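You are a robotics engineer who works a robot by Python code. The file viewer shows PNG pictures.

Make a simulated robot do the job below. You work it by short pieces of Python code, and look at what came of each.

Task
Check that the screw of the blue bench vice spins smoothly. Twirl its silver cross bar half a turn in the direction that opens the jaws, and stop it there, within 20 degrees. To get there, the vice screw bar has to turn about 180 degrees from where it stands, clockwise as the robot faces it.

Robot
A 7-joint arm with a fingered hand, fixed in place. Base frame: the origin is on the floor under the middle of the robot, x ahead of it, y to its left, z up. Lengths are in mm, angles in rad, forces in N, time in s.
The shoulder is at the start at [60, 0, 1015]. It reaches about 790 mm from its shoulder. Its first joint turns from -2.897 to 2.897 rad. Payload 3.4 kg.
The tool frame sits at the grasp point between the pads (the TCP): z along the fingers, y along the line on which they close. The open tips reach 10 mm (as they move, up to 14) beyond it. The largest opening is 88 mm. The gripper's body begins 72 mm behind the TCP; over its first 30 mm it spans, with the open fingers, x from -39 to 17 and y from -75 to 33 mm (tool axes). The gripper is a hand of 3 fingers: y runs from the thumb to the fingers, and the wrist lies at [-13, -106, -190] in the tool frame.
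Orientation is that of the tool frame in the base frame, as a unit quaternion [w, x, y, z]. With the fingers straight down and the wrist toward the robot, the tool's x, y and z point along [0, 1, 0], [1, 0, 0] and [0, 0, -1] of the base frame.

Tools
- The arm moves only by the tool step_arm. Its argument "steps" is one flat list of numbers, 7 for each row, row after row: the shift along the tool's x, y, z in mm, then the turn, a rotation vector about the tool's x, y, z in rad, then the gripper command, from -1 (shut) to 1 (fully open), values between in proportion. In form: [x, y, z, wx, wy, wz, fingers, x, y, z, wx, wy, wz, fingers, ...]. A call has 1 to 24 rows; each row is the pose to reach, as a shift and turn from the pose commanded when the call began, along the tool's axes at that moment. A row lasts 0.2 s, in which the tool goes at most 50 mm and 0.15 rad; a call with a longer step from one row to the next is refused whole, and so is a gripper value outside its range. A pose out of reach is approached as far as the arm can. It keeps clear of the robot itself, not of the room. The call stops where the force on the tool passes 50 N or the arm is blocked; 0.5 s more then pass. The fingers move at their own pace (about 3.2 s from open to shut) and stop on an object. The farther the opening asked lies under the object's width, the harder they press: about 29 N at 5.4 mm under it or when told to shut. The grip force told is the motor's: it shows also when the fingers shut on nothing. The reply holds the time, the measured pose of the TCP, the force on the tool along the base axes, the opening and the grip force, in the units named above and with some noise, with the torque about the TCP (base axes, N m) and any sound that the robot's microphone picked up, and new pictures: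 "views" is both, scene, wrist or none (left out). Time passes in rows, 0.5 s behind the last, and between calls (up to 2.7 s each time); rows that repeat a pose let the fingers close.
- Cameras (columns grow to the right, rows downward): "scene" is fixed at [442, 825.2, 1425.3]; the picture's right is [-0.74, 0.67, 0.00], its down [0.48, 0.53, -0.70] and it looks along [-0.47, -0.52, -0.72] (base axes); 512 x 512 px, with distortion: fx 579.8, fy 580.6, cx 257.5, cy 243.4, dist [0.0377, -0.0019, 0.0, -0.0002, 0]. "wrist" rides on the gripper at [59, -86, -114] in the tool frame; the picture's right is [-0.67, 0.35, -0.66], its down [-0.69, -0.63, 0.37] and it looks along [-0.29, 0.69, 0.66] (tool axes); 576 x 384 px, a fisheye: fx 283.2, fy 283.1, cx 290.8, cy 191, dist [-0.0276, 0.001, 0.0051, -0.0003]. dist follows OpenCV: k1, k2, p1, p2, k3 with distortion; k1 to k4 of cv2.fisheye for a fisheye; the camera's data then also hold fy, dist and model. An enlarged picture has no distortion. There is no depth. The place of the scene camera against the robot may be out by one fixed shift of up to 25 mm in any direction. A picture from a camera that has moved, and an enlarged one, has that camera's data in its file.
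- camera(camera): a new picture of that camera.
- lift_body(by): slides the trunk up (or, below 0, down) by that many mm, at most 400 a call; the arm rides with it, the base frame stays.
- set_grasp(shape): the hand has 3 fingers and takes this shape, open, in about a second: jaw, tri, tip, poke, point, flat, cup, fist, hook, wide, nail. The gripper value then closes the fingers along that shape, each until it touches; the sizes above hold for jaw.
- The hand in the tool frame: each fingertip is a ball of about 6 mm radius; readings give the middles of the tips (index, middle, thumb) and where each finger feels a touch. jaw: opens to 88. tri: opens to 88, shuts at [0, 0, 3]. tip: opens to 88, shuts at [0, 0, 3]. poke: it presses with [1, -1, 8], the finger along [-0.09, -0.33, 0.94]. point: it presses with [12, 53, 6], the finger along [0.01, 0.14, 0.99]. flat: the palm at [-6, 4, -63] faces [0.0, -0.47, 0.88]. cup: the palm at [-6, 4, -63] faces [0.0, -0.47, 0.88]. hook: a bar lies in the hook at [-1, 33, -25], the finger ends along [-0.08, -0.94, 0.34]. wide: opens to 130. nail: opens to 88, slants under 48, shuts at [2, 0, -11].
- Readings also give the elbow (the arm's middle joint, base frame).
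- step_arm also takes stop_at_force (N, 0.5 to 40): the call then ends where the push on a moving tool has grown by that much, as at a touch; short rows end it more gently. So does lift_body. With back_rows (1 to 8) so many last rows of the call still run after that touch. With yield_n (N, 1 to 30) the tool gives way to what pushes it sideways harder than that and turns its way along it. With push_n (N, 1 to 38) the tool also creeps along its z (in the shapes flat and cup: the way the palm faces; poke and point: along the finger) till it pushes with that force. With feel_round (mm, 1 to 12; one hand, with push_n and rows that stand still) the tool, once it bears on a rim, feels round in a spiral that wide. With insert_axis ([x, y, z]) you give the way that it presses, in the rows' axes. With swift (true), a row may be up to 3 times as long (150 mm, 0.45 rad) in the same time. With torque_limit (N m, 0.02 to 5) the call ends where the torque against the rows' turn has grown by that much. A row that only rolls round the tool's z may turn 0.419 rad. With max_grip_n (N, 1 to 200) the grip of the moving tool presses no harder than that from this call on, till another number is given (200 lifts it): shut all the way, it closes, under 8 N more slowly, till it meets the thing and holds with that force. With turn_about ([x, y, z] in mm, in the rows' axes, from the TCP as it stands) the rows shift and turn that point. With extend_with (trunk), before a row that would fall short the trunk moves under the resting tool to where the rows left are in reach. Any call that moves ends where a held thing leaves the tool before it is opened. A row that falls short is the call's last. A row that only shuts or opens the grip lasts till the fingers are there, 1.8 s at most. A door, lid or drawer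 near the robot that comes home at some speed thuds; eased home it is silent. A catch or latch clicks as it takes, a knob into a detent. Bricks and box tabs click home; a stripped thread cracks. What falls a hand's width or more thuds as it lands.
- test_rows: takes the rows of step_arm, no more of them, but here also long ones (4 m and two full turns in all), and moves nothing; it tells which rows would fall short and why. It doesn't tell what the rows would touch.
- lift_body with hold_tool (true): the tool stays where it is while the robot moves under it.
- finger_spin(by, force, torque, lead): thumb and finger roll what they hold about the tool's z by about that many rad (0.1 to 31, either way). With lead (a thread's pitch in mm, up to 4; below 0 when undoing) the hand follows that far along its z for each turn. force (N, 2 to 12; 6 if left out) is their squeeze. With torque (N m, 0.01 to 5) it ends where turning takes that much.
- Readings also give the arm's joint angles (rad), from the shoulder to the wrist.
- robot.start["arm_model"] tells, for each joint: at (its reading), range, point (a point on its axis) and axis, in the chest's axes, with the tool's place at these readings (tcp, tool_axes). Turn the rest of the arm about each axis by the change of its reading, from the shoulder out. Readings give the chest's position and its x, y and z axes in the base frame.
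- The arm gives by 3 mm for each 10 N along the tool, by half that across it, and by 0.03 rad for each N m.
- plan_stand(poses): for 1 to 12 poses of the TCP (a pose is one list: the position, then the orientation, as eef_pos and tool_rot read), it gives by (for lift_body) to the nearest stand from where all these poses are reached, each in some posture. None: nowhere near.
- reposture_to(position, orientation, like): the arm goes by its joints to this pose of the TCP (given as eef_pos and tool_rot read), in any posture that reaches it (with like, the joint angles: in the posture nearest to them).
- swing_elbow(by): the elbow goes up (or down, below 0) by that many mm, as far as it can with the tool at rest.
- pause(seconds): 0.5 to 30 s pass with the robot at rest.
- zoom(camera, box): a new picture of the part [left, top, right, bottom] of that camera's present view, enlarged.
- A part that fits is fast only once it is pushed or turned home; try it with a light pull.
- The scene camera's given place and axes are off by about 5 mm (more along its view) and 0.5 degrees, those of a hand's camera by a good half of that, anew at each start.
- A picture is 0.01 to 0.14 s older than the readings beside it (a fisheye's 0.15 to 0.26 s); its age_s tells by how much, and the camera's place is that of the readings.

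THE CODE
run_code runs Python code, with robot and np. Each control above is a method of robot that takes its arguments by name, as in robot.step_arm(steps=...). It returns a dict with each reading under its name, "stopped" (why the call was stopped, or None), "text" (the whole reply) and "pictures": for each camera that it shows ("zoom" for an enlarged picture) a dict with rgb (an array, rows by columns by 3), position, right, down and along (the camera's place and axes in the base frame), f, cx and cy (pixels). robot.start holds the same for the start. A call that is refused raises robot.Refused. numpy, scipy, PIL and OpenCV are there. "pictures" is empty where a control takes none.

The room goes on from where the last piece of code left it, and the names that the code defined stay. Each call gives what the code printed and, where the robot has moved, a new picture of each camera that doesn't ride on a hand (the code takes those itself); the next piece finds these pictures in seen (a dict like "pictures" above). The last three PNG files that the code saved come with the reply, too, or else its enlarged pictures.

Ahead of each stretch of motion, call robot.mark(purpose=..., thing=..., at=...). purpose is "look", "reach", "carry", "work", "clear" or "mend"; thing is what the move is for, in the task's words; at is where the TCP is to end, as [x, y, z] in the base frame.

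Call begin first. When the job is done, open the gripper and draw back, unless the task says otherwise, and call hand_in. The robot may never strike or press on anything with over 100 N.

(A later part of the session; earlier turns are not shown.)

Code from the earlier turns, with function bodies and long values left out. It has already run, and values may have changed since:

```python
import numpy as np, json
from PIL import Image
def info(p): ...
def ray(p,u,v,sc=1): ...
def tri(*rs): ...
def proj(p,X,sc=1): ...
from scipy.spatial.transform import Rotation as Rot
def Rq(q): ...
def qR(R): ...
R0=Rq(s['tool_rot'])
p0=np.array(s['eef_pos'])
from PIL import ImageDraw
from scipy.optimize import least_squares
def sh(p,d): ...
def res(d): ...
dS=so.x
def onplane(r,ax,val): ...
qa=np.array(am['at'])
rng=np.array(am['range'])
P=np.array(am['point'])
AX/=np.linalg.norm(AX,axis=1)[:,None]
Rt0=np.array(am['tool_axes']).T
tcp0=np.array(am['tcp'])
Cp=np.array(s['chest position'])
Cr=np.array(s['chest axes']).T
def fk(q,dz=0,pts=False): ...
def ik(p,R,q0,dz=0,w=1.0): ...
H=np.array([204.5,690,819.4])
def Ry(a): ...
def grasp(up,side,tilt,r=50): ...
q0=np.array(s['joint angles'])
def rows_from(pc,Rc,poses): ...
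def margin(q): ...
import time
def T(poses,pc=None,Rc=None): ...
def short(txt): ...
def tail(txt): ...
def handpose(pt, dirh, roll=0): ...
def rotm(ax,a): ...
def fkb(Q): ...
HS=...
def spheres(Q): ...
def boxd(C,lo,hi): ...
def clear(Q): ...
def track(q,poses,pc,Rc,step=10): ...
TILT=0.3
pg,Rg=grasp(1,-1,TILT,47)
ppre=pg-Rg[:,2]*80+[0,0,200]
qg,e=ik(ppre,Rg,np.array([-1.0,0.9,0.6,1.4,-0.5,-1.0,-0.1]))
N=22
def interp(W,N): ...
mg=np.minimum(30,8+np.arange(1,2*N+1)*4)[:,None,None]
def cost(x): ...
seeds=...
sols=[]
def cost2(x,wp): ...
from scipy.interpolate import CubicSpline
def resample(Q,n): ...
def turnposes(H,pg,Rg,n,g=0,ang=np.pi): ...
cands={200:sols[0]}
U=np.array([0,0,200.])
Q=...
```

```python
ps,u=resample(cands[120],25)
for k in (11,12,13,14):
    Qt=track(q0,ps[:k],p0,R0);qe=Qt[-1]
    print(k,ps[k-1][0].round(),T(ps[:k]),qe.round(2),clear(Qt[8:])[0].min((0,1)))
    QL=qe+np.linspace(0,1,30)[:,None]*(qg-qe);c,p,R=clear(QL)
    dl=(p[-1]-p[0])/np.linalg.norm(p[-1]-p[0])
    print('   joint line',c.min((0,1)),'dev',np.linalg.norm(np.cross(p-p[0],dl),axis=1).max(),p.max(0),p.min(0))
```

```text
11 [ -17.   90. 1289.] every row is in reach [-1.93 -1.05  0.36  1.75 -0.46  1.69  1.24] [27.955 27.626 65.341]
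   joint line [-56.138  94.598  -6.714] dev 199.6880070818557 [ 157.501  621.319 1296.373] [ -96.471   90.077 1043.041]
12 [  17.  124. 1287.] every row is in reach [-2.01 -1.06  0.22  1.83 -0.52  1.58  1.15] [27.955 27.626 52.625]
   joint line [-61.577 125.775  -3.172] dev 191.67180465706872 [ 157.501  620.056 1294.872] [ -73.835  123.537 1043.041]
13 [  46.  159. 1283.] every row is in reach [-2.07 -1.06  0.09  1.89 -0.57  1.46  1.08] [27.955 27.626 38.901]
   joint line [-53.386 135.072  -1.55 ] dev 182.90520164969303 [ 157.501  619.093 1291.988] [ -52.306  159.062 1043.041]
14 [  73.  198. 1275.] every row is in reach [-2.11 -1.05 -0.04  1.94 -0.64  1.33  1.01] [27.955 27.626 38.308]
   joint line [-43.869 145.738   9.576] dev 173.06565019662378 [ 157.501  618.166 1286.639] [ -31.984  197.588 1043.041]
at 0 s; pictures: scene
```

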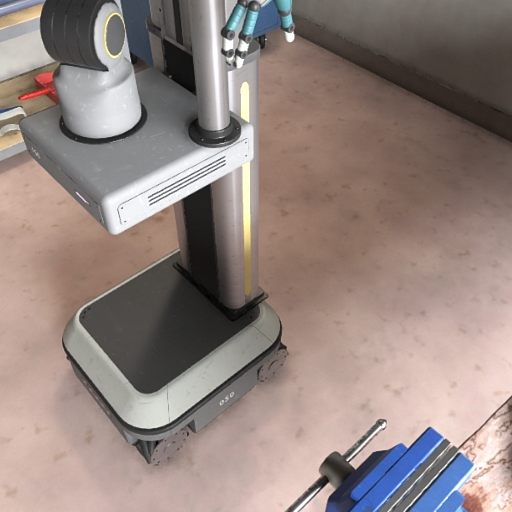

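```python
goals=[ik(ppre,Rg,np.array([-1.3+0.8*a,0.66,a,1.77,-0.3,-1.2,0.2-0.5*a]))[0] for a in (0,0.3,0.6)]
def path(k,dx):
    out=[]
    for i in range(k):
        w=np.clip((i-9)/(k-1-9),0,1)**1.5
        out.append((ps[i][0]+[dx*w,0,0],ps[i][1],-0.1))
    return out
for k in (14,15,16,17,18):
  for dx in (0,40,80):
    pp_=path(k,dx);Qt=track(q0,pp_,p0,R0);qe=Qt[-1]
    print(k,dx,pp_[-1][0].round(),T(pp_),qe.round(2))
    for g in goals:
        QL=qe+np.linspace(0,1,30)[:,None]*(g-qe);c,p,R=clear(QL)
        dl=(p[-1]-p[0])/np.linalg.norm(p[-1]-p[0])
        print('     ',c.min((0,1)).round(),'dev %.0f'%np.linalg.norm(np.cross(p-p[0],dl),axis=1).max(),'len %.0f'%np.linalg.norm(np.diff(p,axis=0),axis=1).sum(),p.min(0).round())
```

```text
14 0 [  73.  198. 1275.] every row is in reach [-2.11 -1.05 -0.04  1.94 -0.64  1.33  1.01]
      [-29. 152.  20.] dev 168 len 625 [ -12.  198. 1043.]
      [-37. 150.  14.] dev 172 len 634 [ -22.  198. 1043.]
      [-44. 146.  10.] dev 173 len 646 [ -31.  198. 1043.]
14 40 [ 113.  198. 1275.] every row is in reach [-2.16 -1.1  -0.14  1.93 -0.69  1.34  0.93]
      [ -1. 153.  35.] dev 173 len 630 [  10.  198. 1043.]
      [-11. 150.  25.] dev 177 len 641 [  -2.  198. 1043.]
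      [-19. 147.  17.] dev 177 len 654 [ -12.  198. 1043.]
14 80 [ 153.  198. 1275.] every row is in reach [-2.2  -1.14 -0.24  1.9  -0.74  1.36  0.85]
      [ 24. 153.  47.] dev 182 len 642 [  29.  198. 1043.]
      [ 12. 151.  33.] dev 186 len 657 [  15.  198. 1043.]
      [  3. 148.  23.] dev 186 len 671 [   4.  198. 1043.]
15 0 [  92.  237. 1265.] every row is in reach [-2.14 -1.02 -0.15  1.99 -0.7   1.2   0.98]
      [  1. 153.  44.] dev 156 len 574 [   6.  237. 1043.]
      [ -5. 151.  37.] dev 161 len 586 [  -5.  237. 1043.]
      [-11. 148.  32.] dev 162 len 599 [ -15.  237. 1043.]
15 40 [ 132.  237. 1265.] every row is in reach [-2.19 -1.07 -0.26  1.97 -0.75  1.21  0.89]
      [ 29. 153.  58.] dev 163 len 583 [  27.  237. 1043.]
      [ 20. 152.  47.] dev 167 len 597 [  14.  237. 1043.]
      [ 12. 149.  39.] dev 168 len 612 [   3.  237. 1043.]
15 80 [ 172.  237. 1265.] every row is in reach [-2.24 -1.11 -0.35  1.92 -0.79  1.22  0.81]
      [ 52. 153.  69.] dev 174 len 601 [  43.  237. 1043.]
      [ 42. 152.  55.] dev 179 len 618 [  29.  237. 1043.]
      [ 31. 150.  44.] dev 178 len 635 [  17.  237. 1043.]
16 0 [ 104.  281. 1252.] every row is in reach [-2.16 -0.95 -0.25  2.03 -0.78  1.04  0.97]
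      [ 29. 153.  67.] dev 143 len 518 [  20.  281. 1043.]
      [ 25. 152.  61.] dev 147 len 531 [   9.  281. 1043.]
      [ 20. 149.  55.] dev 150 len 547 [  -1.  281. 1043.]
16 40 [ 144.  281. 1252.] every row is in reach [-2.21 -1.   -0.36  2.   -0.82  1.05  0.88]
      [ 56. 153.  81.] dev 151 len 530 [  39.  281. 1043.]
      [ 49. 153.  71.] dev 155 len 545 [  27.  281. 1043.]
      [ 37. 150.  63.] dev 156 len 563 [  16.  281. 1043.]
16 80 [ 184.  281. 1252.] every row is in reach [-2.27 -1.05 -0.46  1.96 -0.86  1.07  0.79]
      [ 60. 154.  90.] dev 163 len 553 [  54.  281. 1043.]
      [ 57. 153.  77.] dev 168 len 572 [  40.  281. 1043.]
      [ 46. 151.  66.] dev 168 len 591 [  28.  281. 1043.]
17 0 [ 112.  323. 1238.] every row is in reach [-2.16 -0.86 -0.33  2.06 -0.86  0.87  0.99]
      [ 55. 153.  90.] dev 129 len 463 [  31.  323. 1043.]
      [ 49. 153.  84.] dev 134 len 478 [  20.  323. 1043.]
      [ 38. 151.  80.] dev 138 len 496 [  10.  323. 1043.]
17 40 [ 152.  323. 1238.] every row is in reach [-2.23 -0.92 -0.45  2.03 -0.89  0.88  0.9 ]
      [ 60. 154. 103.] dev 137 len 477 [  49.  323. 1043.]
      [ 59. 153.  94.] dev 142 len 494 [  37.  323. 1043.]
      [ 48. 152.  87.] dev 143 len 513 [  26.  323. 1043.]
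17 80 [ 192.  323. 1238.] every row is in reach [-2.29 -0.97 -0.56  1.99 -0.93  0.9   0.8 ]
      [ 61. 154. 112.] dev 151 len 504 [  62.  323. 1043.]
      [ 63. 154. 100.] dev 156 len 524 [  49.  323. 1043.]
      [ 55. 152.  90.] dev 156 len 545 [  37.  323. 1043.]
18 0 [ 118.  366. 1221.] every row is in reach [-2.14 -0.75 -0.4   2.09 -0.96  0.68  1.05]
      [ 59. 153. 115.] dev 113 len 405 [  41.  366. 1043.]
      [ 58. 153. 111.] dev 120 len 420 [  31.  366. 1043.]
      [ 49. 152. 108.] dev 126 len 441 [  21.  366. 1043.]
18 40 [ 158.  366. 1221.] every row is in reach [-2.22 -0.8  -0.54  2.06 -0.98  0.68  0.95]
      [ 61. 154. 130.] dev 122 len 420 [  59.  366. 1043.]
      [ 63. 154. 122.] dev 127 len 437 [  47.  366. 1043.]
      [ 58. 153. 116.] dev 129 len 458 [  36.  366. 1043.]
18 80 [ 198.  366. 1221.] every row is in reach [-2.31 -0.87 -0.66  2.01 -1.01  0.7   0.85]
      [ 61. 154. 133.] dev 138 len 452 [  71.  366. 1043.]
      [ 64. 154. 128.] dev 142 len 472 [  58.  366. 1043.]
      [ 63. 153. 119.] dev 142 len 494 [  47.  366. 1043.]
at 0 s; pictures: scene
```

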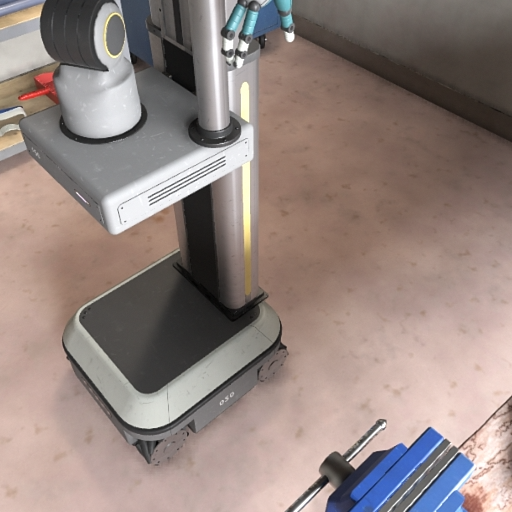

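```python
pp_=path(17,10);print(T(pp_))
robot.mark(purpose='reach',thing='silver cross bar of the vice',at=[float(x) for x in pp_[-1][0]])
r=robot.step_arm(steps=rows_from(p0,R0,pp_),views='wrist');print(r['text']);last=r
w1=r['pictures']['wrist'];Image.fromarray(w1['rgb']).resize((1152,768),Image.LANCZOS).save('w.png')
```

```text
every row is in reach
t: 4.8
eef_pos: [123.5, 321.0, 1237.4]
tool_rot: [-0.119, 0.21, 0.933, 0.267]
force: [0.9, 0.5, 1.1]
ft_torque: [-0.04, 0.02, -0.02]
grip_width: 38.5
gripper_force: 0.1
shape: jaw
fingertips: [[5.4, 25.6, 3.9], [-8.8, 26.1, 3.3], [-0.1, -25.9, 2.6]]
joint angles: [-2.18, -0.883, -0.36, 2.054, -0.867, 0.885, 0.96]
elbow: [173.5, -143.4, 1204.9]
joints allow a turn about the tool's z of: [2.094, -2.443]
trunk travel left (down, up): [-488.0, 102.0]
chest position: [-0.1, 1.1, 1014.1]
chest axes: [[1.0, 0.0, 0.0007], [0.0, 1.0, -0.0006], [-0.0007, 0.0006, 1.0]]
at 5 s; pictures: scene, w.png
```

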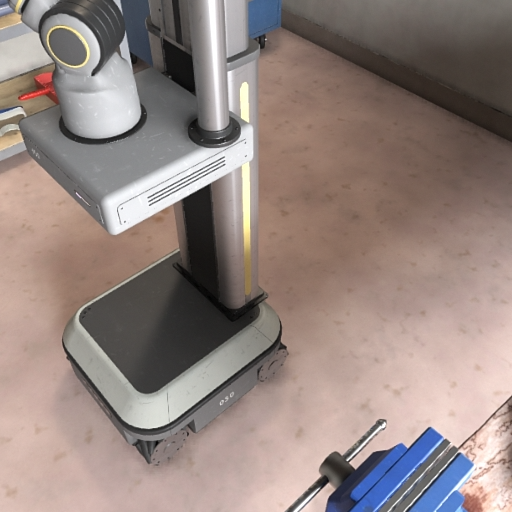

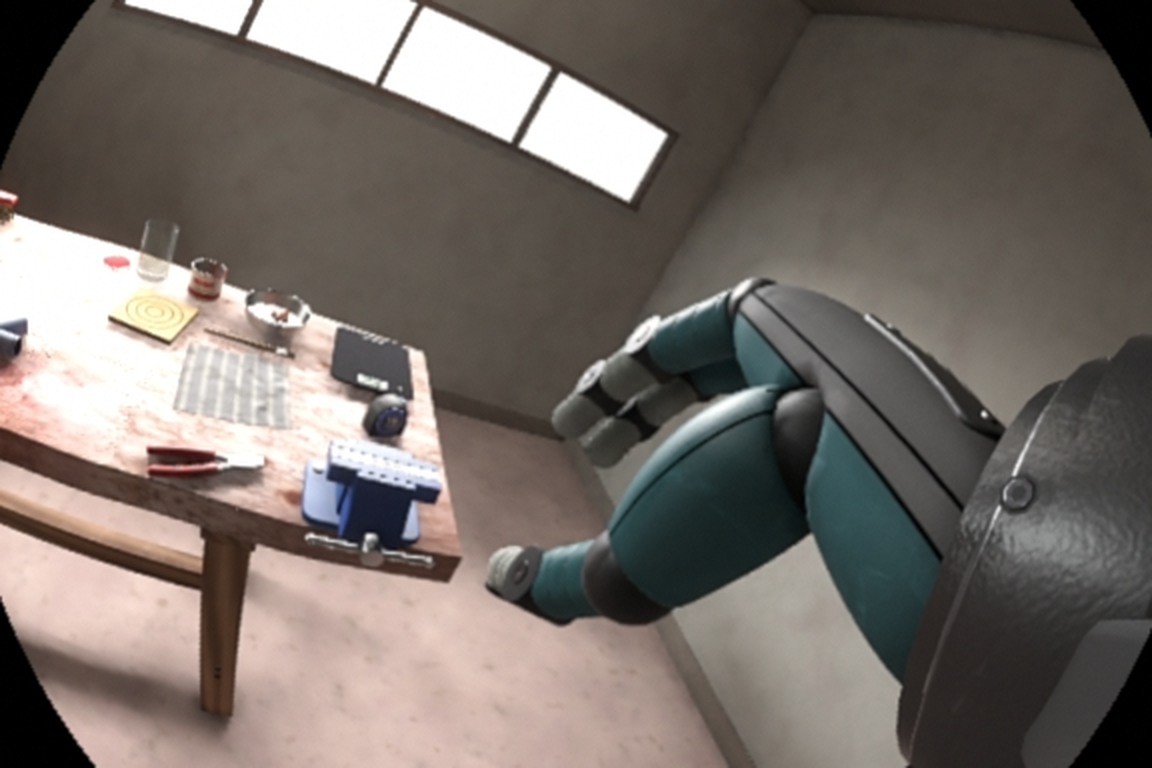

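```python
def zoomsave(cam,box,name,pts=(),S=2):
    z=robot.zoom(camera=cam,box=box)['pictures']['zoom']
    if cam=='scene': z=sh(z,dS)
    im=Image.fromarray(z['rgb']).resize((z['rgb'].shape[1]*S,z['rgb'].shape[0]*S),Image.LANCZOS);d=ImageDraw.Draw(im)
    for X in pts:
        u,v=proj(z,X,S);print(name,np.round(X),round(u),round(v));d.ellipse([u-4,v-4,u+4,v+4],outline='red')
    im.save(name);return z
z7=zoomsave('wrist',[140,210,230,300],'z7.png',[H,H+[76,0,0],H-[76,0,0],H-[0,12,0]])
qe=np.array(last['joint angles'])
for g in goals:
    QL=qe+np.linspace(0,1,30)[:,None]*(g-qe);c,p,R=clear(QL);print(g.round(2),c.min((0,1)).round())
    Qt=track(g,[(pg+U,Rg)]+turnposes(H+U,pg+U,Rg,24),ppre,Rg);print('   ',Qt[-1].round(2),min(margin(q).min() for q in Qt),clear(Qt)[0].min((0,1)),np.abs(np.diff(Qt,axis=0)).max())
```

```text
z7.png [204. 690. 819.] 645 753
z7.png [280. 690. 819.] 969 790
z7.png [128. 690. 819.] 280 711
z7.png [204. 678. 819.] 644 795
[-1.3   0.64  0.    1.77 -0.27 -1.21  0.19] [ 59. 153.  93.]
    [-0.77  0.97  0.77  1.19  0.84  0.03  1.63] 0.7953912782239723 [ 78.876 172.277 217.009] 0.06260168620480666
[-1.06  0.66  0.29  1.77 -0.35 -1.17  0.06] [ 52. 153.  86.]
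    [-0.81  0.94  0.7   1.19  1.26  0.07  1.27] 0.795328299210522 [ 91.351 185.429 236.369] 0.06260085705391294
[-0.84  0.72  0.56  1.77 -0.42 -1.12 -0.07] [ 41. 151.  81.]
    [-0.6   1.22  1.25  1.19  1.48 -0.23  0.57] 0.7952631029109054 [103.071 197.994 263.606] 0.06259992470254439
at 5 s; pictures: z7.png
```

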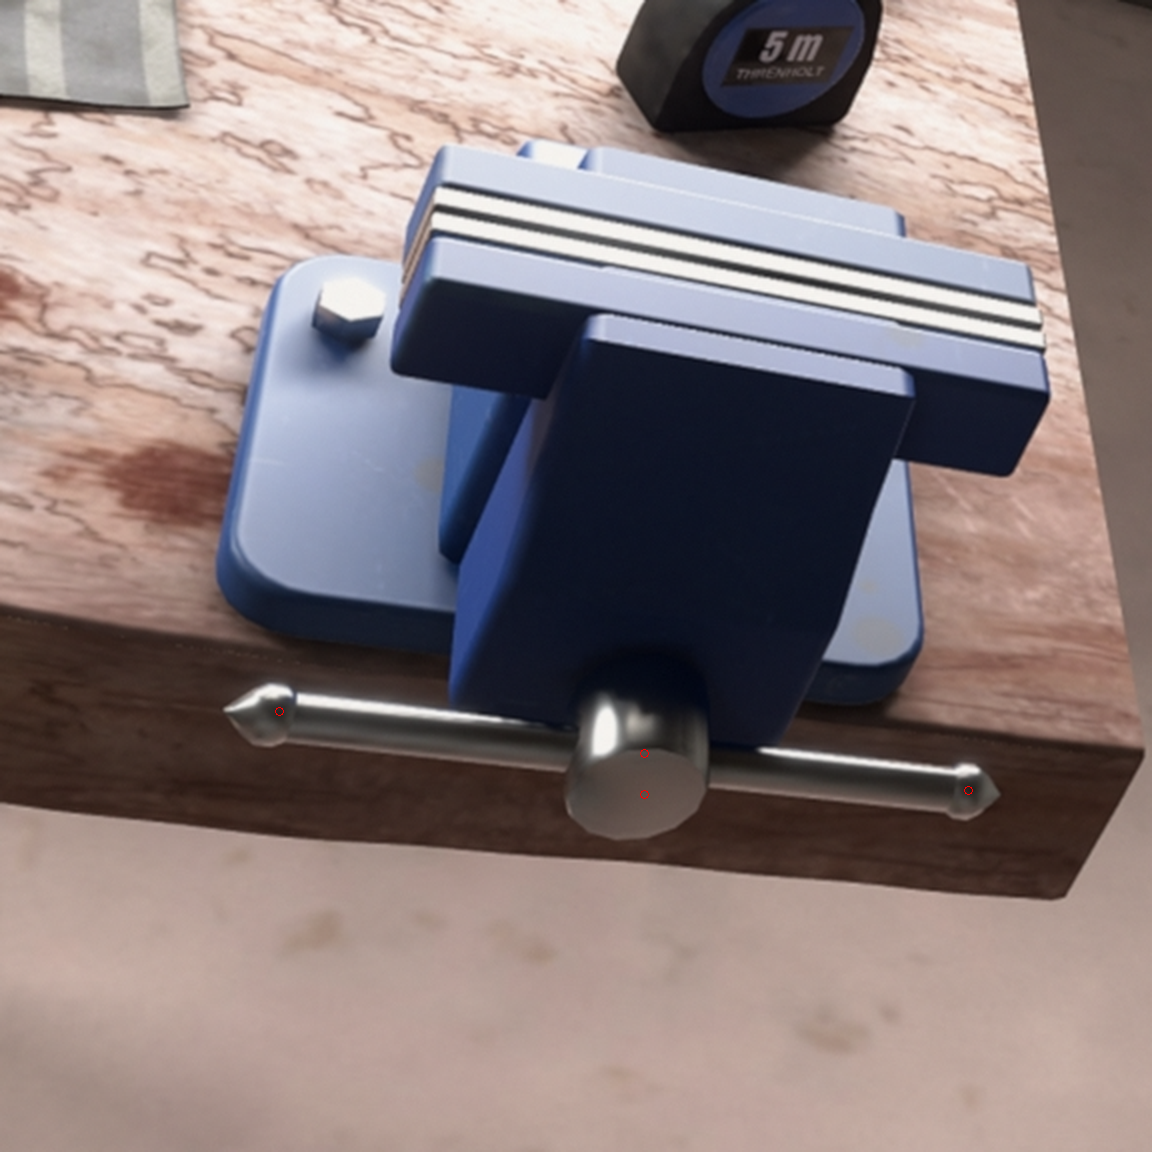

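```python
H=np.array([203.0,690,819.4]);pg,Rg=grasp(1,-1,TILT,47);ppre=pg-Rg[:,2]*70+U
robot.mark(purpose='reach',thing='silver cross bar of the vice',at=[float(x) for x in ppre])
r=robot.reposture_to(position=[float(x) for x in ppre],orientation=qR(Rg),like=[float(x) for x in goals[2]]);print(r['text']);last=r
pc,Rc=np.array(r['eef_pos']),Rq(r['tool_rot'])
print(T([(pg+U,Rg,0)]+turnposes(H+U,pg+U,Rg,23),pc,Rc))
r=robot.camera(camera='wrist');w2=r['pictures']['wrist'];Image.fromarray(w2['rgb']).resize((1152,768),Image.LANCZOS).save('w.png')
```

```text
Traceback (most recent call last):
  File "code19", line 4, in <module>
    r=robot.reposture_to(position=[float(x) for x in ppre],orientation=qR(Rg),like=[float(x) for x in goals[2]]);print(r['text']);last=r
Refused: it found no way there; nothing moved
at 5 s; pictures: scene
```

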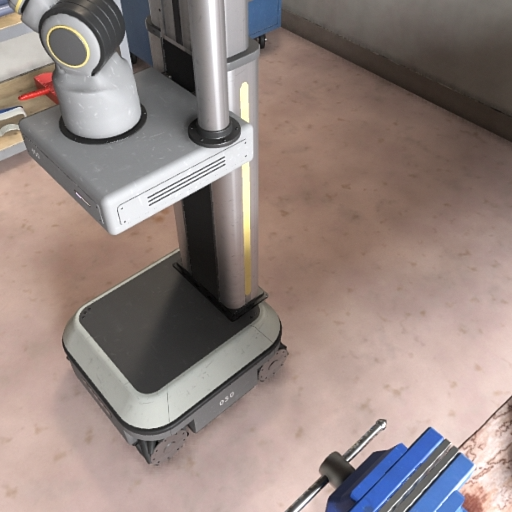

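```python
pc,Rc=np.array(last['eef_pos']),Rq(last['tool_rot'])
for a in (-0.6,-0.3,0,0.3,0.6):
    g,e=ik(ppre,Rg,np.array([-1.3+0.8*a,0.66,a,1.77,-0.3,-1.2,0.2-0.5*a]))
    QL=qe+np.linspace(0,1,30)[:,None]*(g-qe);c,p,R=clear(QL)
    dl=(p[-1]-p[0])/np.linalg.norm(p[-1]-p[0])
    print(g.round(2),c.min((0,1)).round(),np.unravel_index(c.argmin(),c.shape),'dev %.0f'%np.linalg.norm(np.cross(p-p[0],dl),axis=1).max(),p.min(0).round(),p.max(0).round())
print(T([(ppre,Rg,0)],pc,Rc))
```

```text
[-1.75  0.75 -0.55  1.72 -0.09 -1.24  0.45] [ 27. 139. 104.] (np.int64(25), np.int64(15), np.int64(0)) dev 111 [  57.  321. 1040.] [ 156.  625. 1239.]
[-1.54  0.69 -0.28  1.72 -0.18 -1.22  0.32] [ 48. 150.  98.] (np.int64(24), np.int64(15), np.int64(0)) dev 125 [  47.  321. 1040.] [ 156.  625. 1244.]
[-1.31  0.67  0.01  1.72 -0.26 -1.19  0.19] [ 57. 153.  92.] (np.int64(20), np.int64(16), np.int64(0)) dev 134 [  35.  321. 1040.] [ 156.  625. 1249.]
[-1.08  0.69  0.29  1.72 -0.34 -1.15  0.06] [ 51. 153.  85.] (np.int64(13), np.int64(11), np.int64(0)) dev 139 [  22.  321. 1040.] [ 156.  625. 1252.]
[-0.86  0.75  0.56  1.72 -0.42 -1.1  -0.08] [ 40. 151.  79.] (np.int64(11), np.int64(12), np.int64(0)) dev 143 [  11.  321. 1040.] [ 156.  625. 1253.]
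every row is in reach
at 5 s; pictures: scene
```

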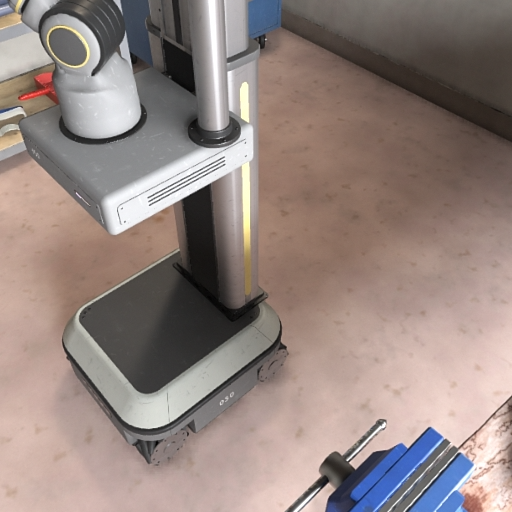

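```python
def line(pa,Ra,pb,Rb,n,g):
    rv=Rot.from_matrix(Ra.T@Rb).as_rotvec()
    return [(pa+(pb-pa)*t,Ra@Rot.from_rotvec(rv*t).as_matrix(),g) for t in np.linspace(0,1,n+1)[1:]]
for bx in (-80,-60,-40,-20,0,20,50):
    L=line(pc,Rc,ppre,Rg,9,-0.1);L=[(p+[bx*np.sin(np.pi*(i+1)/9),0,0],R,g) for i,(p,R,g) in enumerate(L)]
    print(bx,T(L+[(pg+U,Rg,0)]+turnposes(H+U,pg+U,Rg,14),pc,Rc))
    Qt=track(qe,L,pc,Rc);print('   ',Qt[-1].round(2),min(margin(q).min() for q in Qt))
```

```text
-80 every row is in reach
    [-1.78  0.76 -0.59  1.72 -3.22  1.24  3.62] -0.6160411126008154
-60 every row is in reach
    [-1.89  0.83 -0.74  1.72 -3.16  1.24  3.71] -0.7082725820137012
-40 every row is in reach
    [-2.01  0.92 -0.9   1.72 -3.09  1.24  3.83] -0.8252692002595818
-20 every row is in reach
    [-3.69 -0.99 -2.14  1.72 -3.71  0.97  2.77] -0.8468304073272237
0 every row is in reach
    [-3.59 -1.18 -1.94  1.72 -3.78  0.86  2.58] -0.9175331672706681
20 every row is in reach
    [-1.04  0.7   0.34  1.72 -0.36 -1.15  0.03] 0.3018091829291034
50 every row is in reach
    [-1.27  0.67  0.05  1.72 -0.28 -1.19  0.17] 0.3367549683165838
at 5 s; pictures: scene
```

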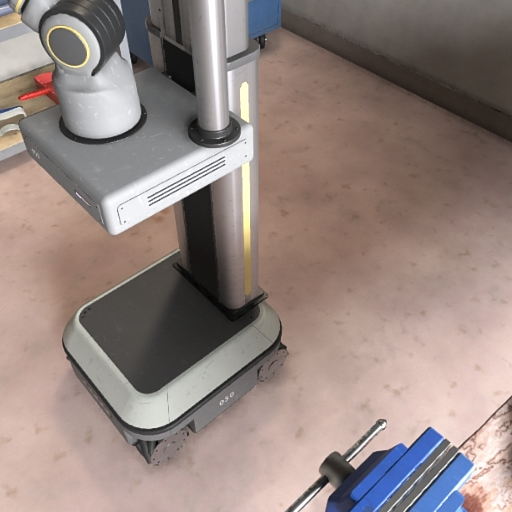

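```python
def bowed(bx,n=10):
    L=line(pc,Rc,ppre,Rg,n,-0.1);return [(p+[bx*np.sin(np.pi*(i+1)/n),0,0],R,g) for i,(p,R,g) in enumerate(L)]
for bx in (30,45,60,80):
    Qt=track(qe,bowed(bx),pc,Rc);print(bx,np.abs(np.diff(Qt,axis=0)).sum(0).round(2),np.abs(np.diff(Qt,axis=0)).max().round(2),clear(Qt)[0].min((0,1)))
    if bx in(45,80): print(Qt[::4].round(2))
```

```text
30 [1.36 1.57 0.99 0.73 1.65 2.04 1.86] 0.39 [ 66.511 132.073 107.899]
45 [1.16 1.55 0.87 0.69 1.5  2.07 1.57] 0.34 [ 66.511 142.472 107.899]
[[-2.18 -0.88 -0.36  2.05 -0.87  0.88  0.96]
 [-2.16 -0.86 -0.46  2.14 -0.98  0.67  0.99]
 [-2.11 -0.78 -0.55  2.2  -1.11  0.42  1.06]
 [-1.85 -0.56 -0.51  2.23 -1.33  0.05  1.34]
 [-1.23 -0.33 -0.08  2.23 -0.86 -0.34  1.01]
 [-1.14 -0.18  0.01  2.21 -0.59 -0.52  0.73]
 [-1.14 -0.01  0.04  2.17 -0.44 -0.69  0.53]
 [-1.16  0.16  0.06  2.1  -0.36 -0.85  0.4 ]
 [-1.18  0.33  0.07  2.   -0.31 -0.98  0.3 ]
 [-1.21  0.5   0.07  1.88 -0.29 -1.1   0.22]
 [-1.25  0.67  0.08  1.72 -0.28 -1.18  0.15]]
60 [0.97 1.55 0.79 0.65 1.47 2.09 1.38] 0.27 [ 66.511 152.016 107.899]
80 [0.71 1.58 0.72 0.6  1.45 2.11 1.1 ] 0.17 [ 50.018 155.985 107.899]
[[-2.18 -0.88 -0.36  2.05 -0.87  0.88  0.96]
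 [-2.17 -0.87 -0.46  2.12 -0.95  0.71  0.95]
 [-2.16 -0.84 -0.57  2.16 -1.04  0.52  0.96]
 [-2.13 -0.75 -0.68  2.18 -1.15  0.31  1.02]
 [-1.87 -0.51 -0.64  2.19 -1.24 -0.06  1.2 ]
 [-1.56 -0.26 -0.47  2.18 -0.89 -0.39  0.93]
 [-1.53 -0.09 -0.46  2.15 -0.69 -0.6   0.75]
 [-1.53  0.08 -0.45  2.1  -0.55 -0.78  0.64]
 [-1.55  0.25 -0.43  2.03 -0.42 -0.93  0.55]
 [-1.56  0.41 -0.41  1.95 -0.32 -1.06  0.47]
 [-1.58  0.54 -0.38  1.86 -0.24 -1.14  0.42]
 [-1.59  0.67 -0.35  1.75 -0.18 -1.21  0.36]]
at 5 s; pictures: none, as the robot has not moved
```

```python
ts=[0.1,0.2,0.26,0.30,0.33,0.36,0.41,0.5,0.6,0.7,0.8,0.9,1.0]
rv=Rot.from_matrix(Rc.T@Rg).as_rotvec()
L=[(pc+(ppre-pc)*t+[45*np.sin(np.pi*t),0,0],Rc@Rot.from_rotvec(rv*t).as_matrix(),-0.1) for t in ts]
pcmd,Rcmd=pp_[-1][0],pp_[-1][1]
print(pcmd,pc)
tx=T(L+[(pg+U,Rg,0)]+turnposes(H+U,pg+U,Rg,10),pcmd,Rcmd);print(tx)
if 'every' in tx:
    robot.mark(purpose='reach',thing='silver cross bar of the vice',at=[float(x) for x in ppre])
    r=robot.step_arm(steps=rows_from(pcmd,Rcmd,L),views='wrist');print(r['text']);last=r;pcmd,Rcmd=ppre,Rg
    print(ppre,qR(Rg))
    w2=r['pictures']['wrist'];Image.fromarray(w2['rgb']).resize((1152,768),Image.LANCZOS).save('w.png')
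    for dz in (150,200,250):
        UU=np.array([0,0,dz]);print(dz,T([(pg+UU,Rg,0)]+turnposes(H+UU,pg+UU,Rg,23,0,3.3),pcmd,Rcmd))
```

```text
[ 121.786  322.955 1238.081] [ 123.5  321.  1237.4]
every row is in reach
t: 8.1
eef_pos: [157.9, 622.6, 1039.3]
tool_rot: [0.001, 0.002, 0.805, 0.593]
force: [-0.3, 0.3, -0.1]
ft_torque: [-0.01, -0.03, 0.01]
grip_width: 38.5
gripper_force: 0.0
shape: jaw
fingertips: [[5.4, 25.6, 3.9], [-8.8, 26.1, 3.3], [-0.1, -25.9, 2.6]]
joint angles: [-1.234, 0.663, 0.087, 1.731, -0.288, -1.182, 0.152]
elbow: [119.9, 178.6, 1198.9]
joints allow a turn about the tool's z of: [6.283, -3.142]
trunk travel left (down, up): [-488.0, 102.0]
chest position: [-0.4, 0.3, 1016.0]
chest axes: [[1.0, 0.0, 0.0007], [0.0, 1.0, -0.0013], [-0.0007, 0.0013, 1.0]]
[ 156.     623.126 1040.086] [0.0, 0.0, 0.8048354510896435, 0.593498017409772]
150 every row is in reach
200 every row is in reach
250 every row is in reach
at 8 s; pictures: scene, w.png
```

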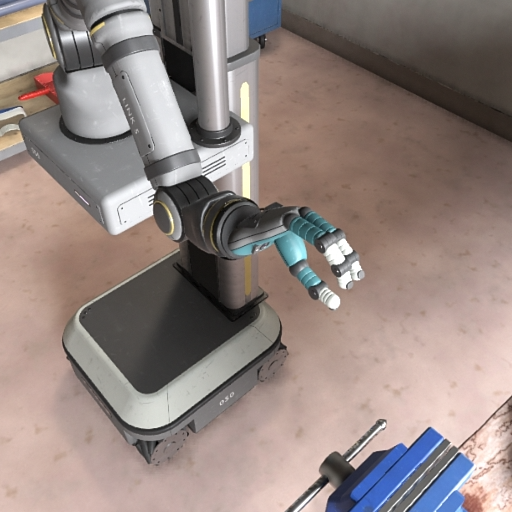

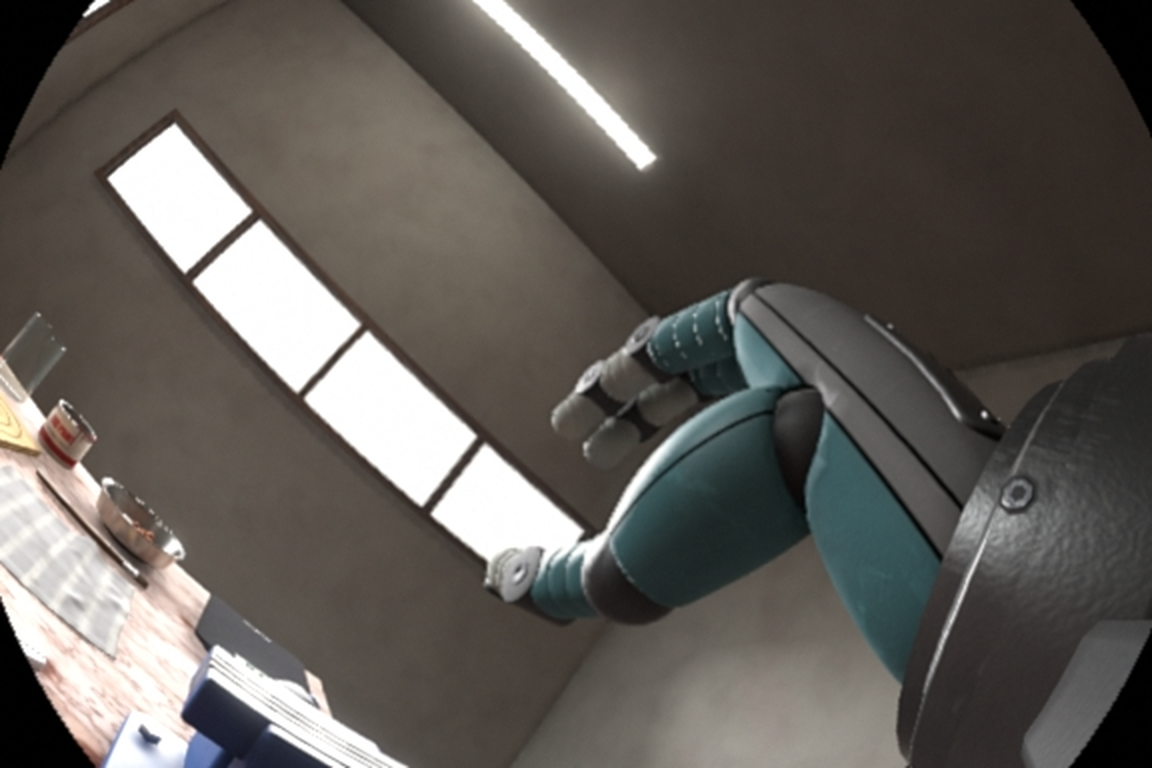

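```python
def tipsb(r): return [np.array(r['eef_pos'])+Rq(r['tool_rot'])@np.array(t) for t in r['fingertips']]
z8=zoomsave('scene',[290,230,380,320],'z8.png',tipsb(last));r8=last
robot.mark(purpose='reach',thing='silver cross bar of the vice',at=[float(x) for x in ppre-U])
r=robot.lift_body(by=-200);print(r['text']);last=r;pcmd=ppre-U
w3=robot.camera(camera='wrist')['pictures']['wrist'];Image.fromarray(w3['rgb']).resize((1152,768),Image.LANCZOS).save('w.png')
z9=zoomsave('wrist',[150,180,350,380],'z9.png',[H,H+[77,0,0],H-[77,0,0],H-[0,12,0]]+tipsb(last))
```

```text
z8.png [ 153.  634. 1063.] 742 391
z8.png [ 167.  633. 1063.] 614 474
z8.png [ 158.  617. 1014.] 479 706
t: 11.0
eef_pos: [158.9, 622.2, 841.0]
tool_rot: [0.0, 0.002, 0.805, 0.593]
force: [0.0, 0.2, -0.4]
ft_torque: [-0.03, 0.05, 0.01]
grip_width: 38.5
gripper_force: 0.1
shape: jaw
fingertips: [[5.4, 25.6, 3.9], [-8.8, 26.1, 3.3], [-0.1, -25.9, 2.6]]
joint angles: [-1.26, 0.661, 0.058, 1.731, -0.279, -1.182, 0.168]
elbow: [114.0, 179.7, 998.6]
trunk travel left (down, up): [-288.0, 302.0]
chest position: [-0.7, 0.5, 816.4]
chest axes: [[1.0, 0.0, 0.0007], [0.0, 1.0, -0.0014], [-0.0007, 0.0014, 1.0]]
z9.png [203. 690. 819.] 703 529
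z9.png [280. 690. 819.] 983 757
z9.png [126. 690. 819.] 359 247
z9.png [203. 678. 819.] 735 541
z9.png [154. 634. 864.] 817 111
z9.png [168. 633. 865.] 887 174
z9.png [159. 617. 815.] 693 445
at 11 s; pictures: scene, z8.png, w.png, z9.png
```

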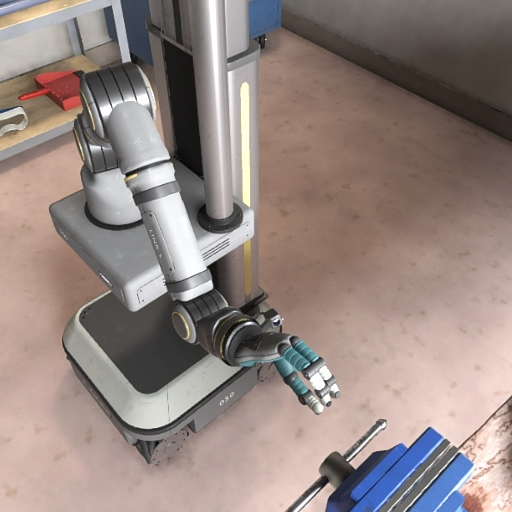

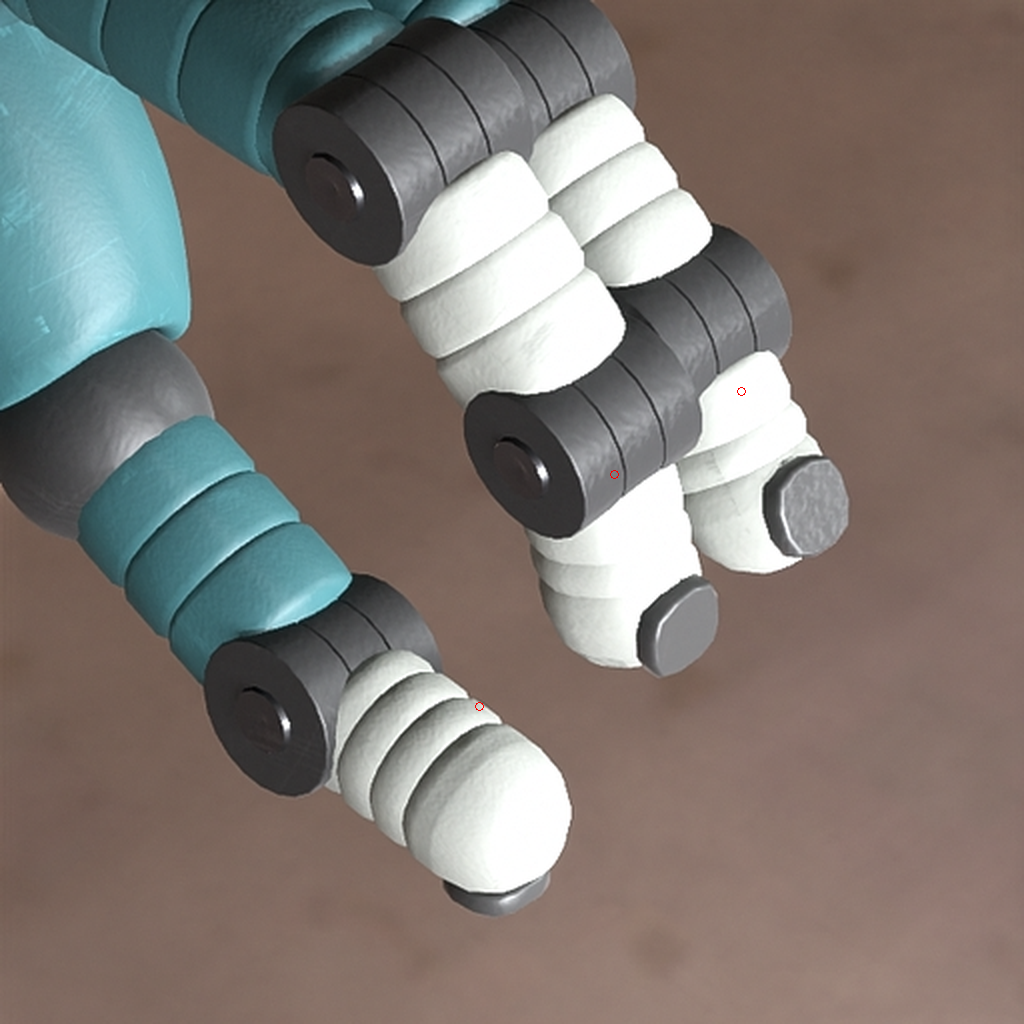

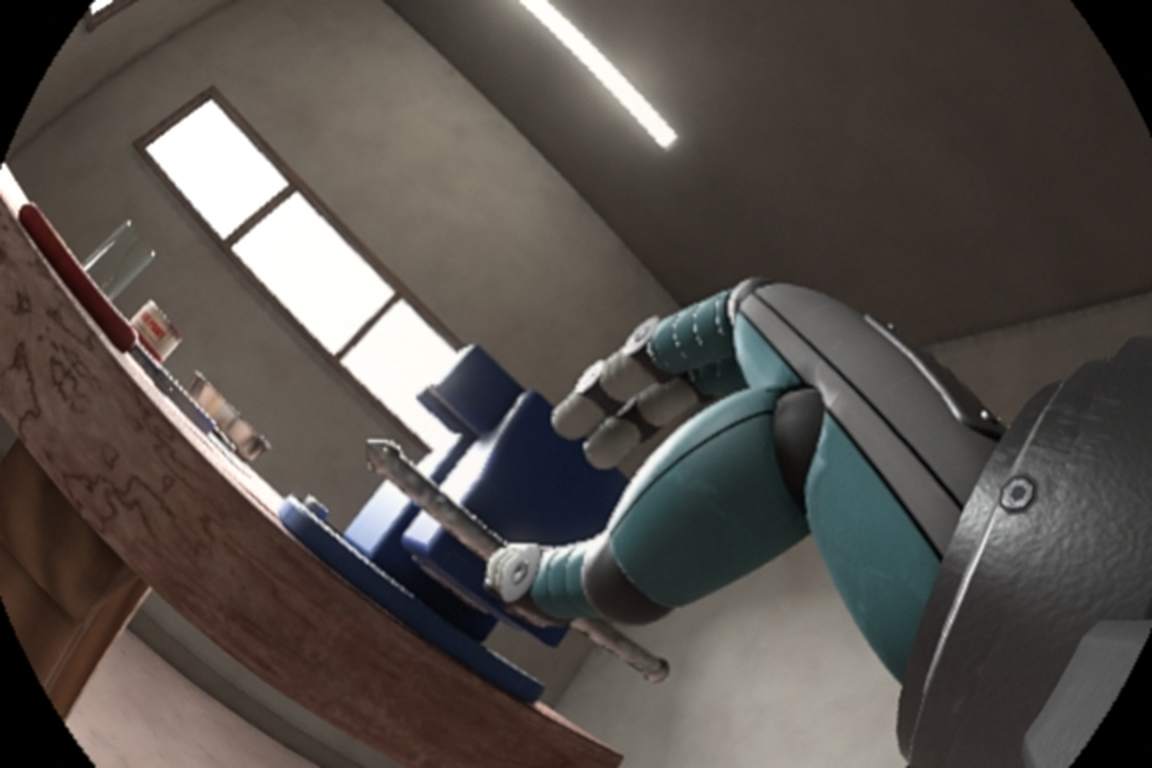

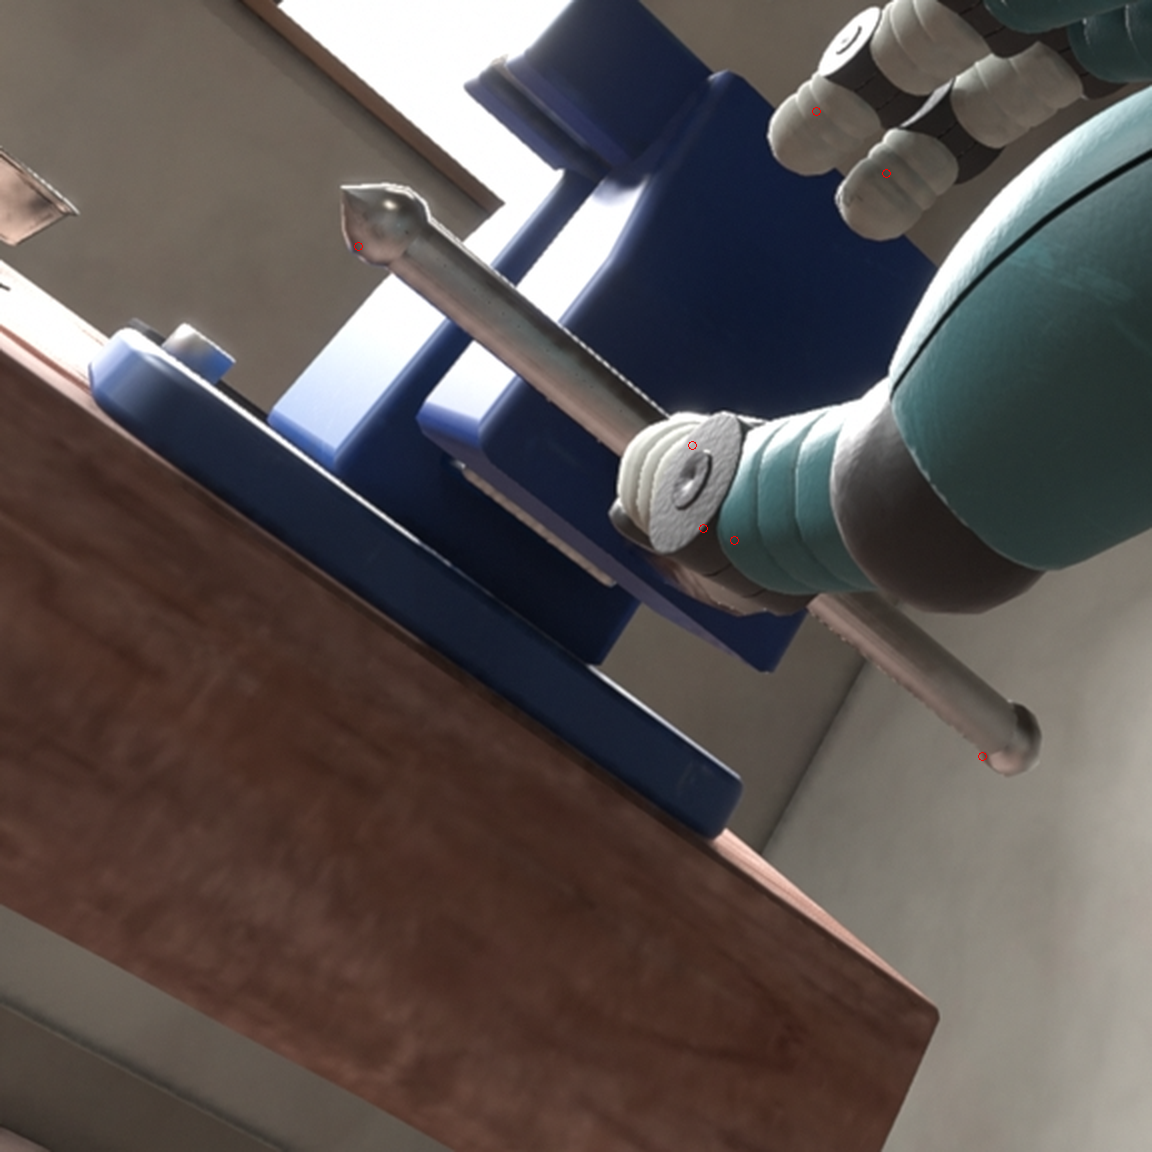

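```python
r10=last
z10=zoomsave('scene',[300,360,390,450],'z10.png',tipsb(last)+[H-[77,0,0]])
z11=zoomsave('wrist',[230,180,350,310],'z11.png',tipsb(last))
z12=zoomsave('scene',[285,410,387,512],'z12.png',[H,H-[77,0,0]])
```

```text
z10.png [154. 634. 864.] 379 270
z10.png [168. 633. 865.] 277 349
z10.png [159. 617. 815.] 185 440
z10.png [126. 690. 819.] 934 709
z11.png [154. 634. 864.] 557 205
z11.png [168. 633. 865.] 691 325
z11.png [159. 617. 815.] 320 844
z12.png [203. 690. 819.] 518 572
z12.png [126. 690. 819.] 977 130
at 11 s; pictures: z10.png, z11.png, z12.png
```

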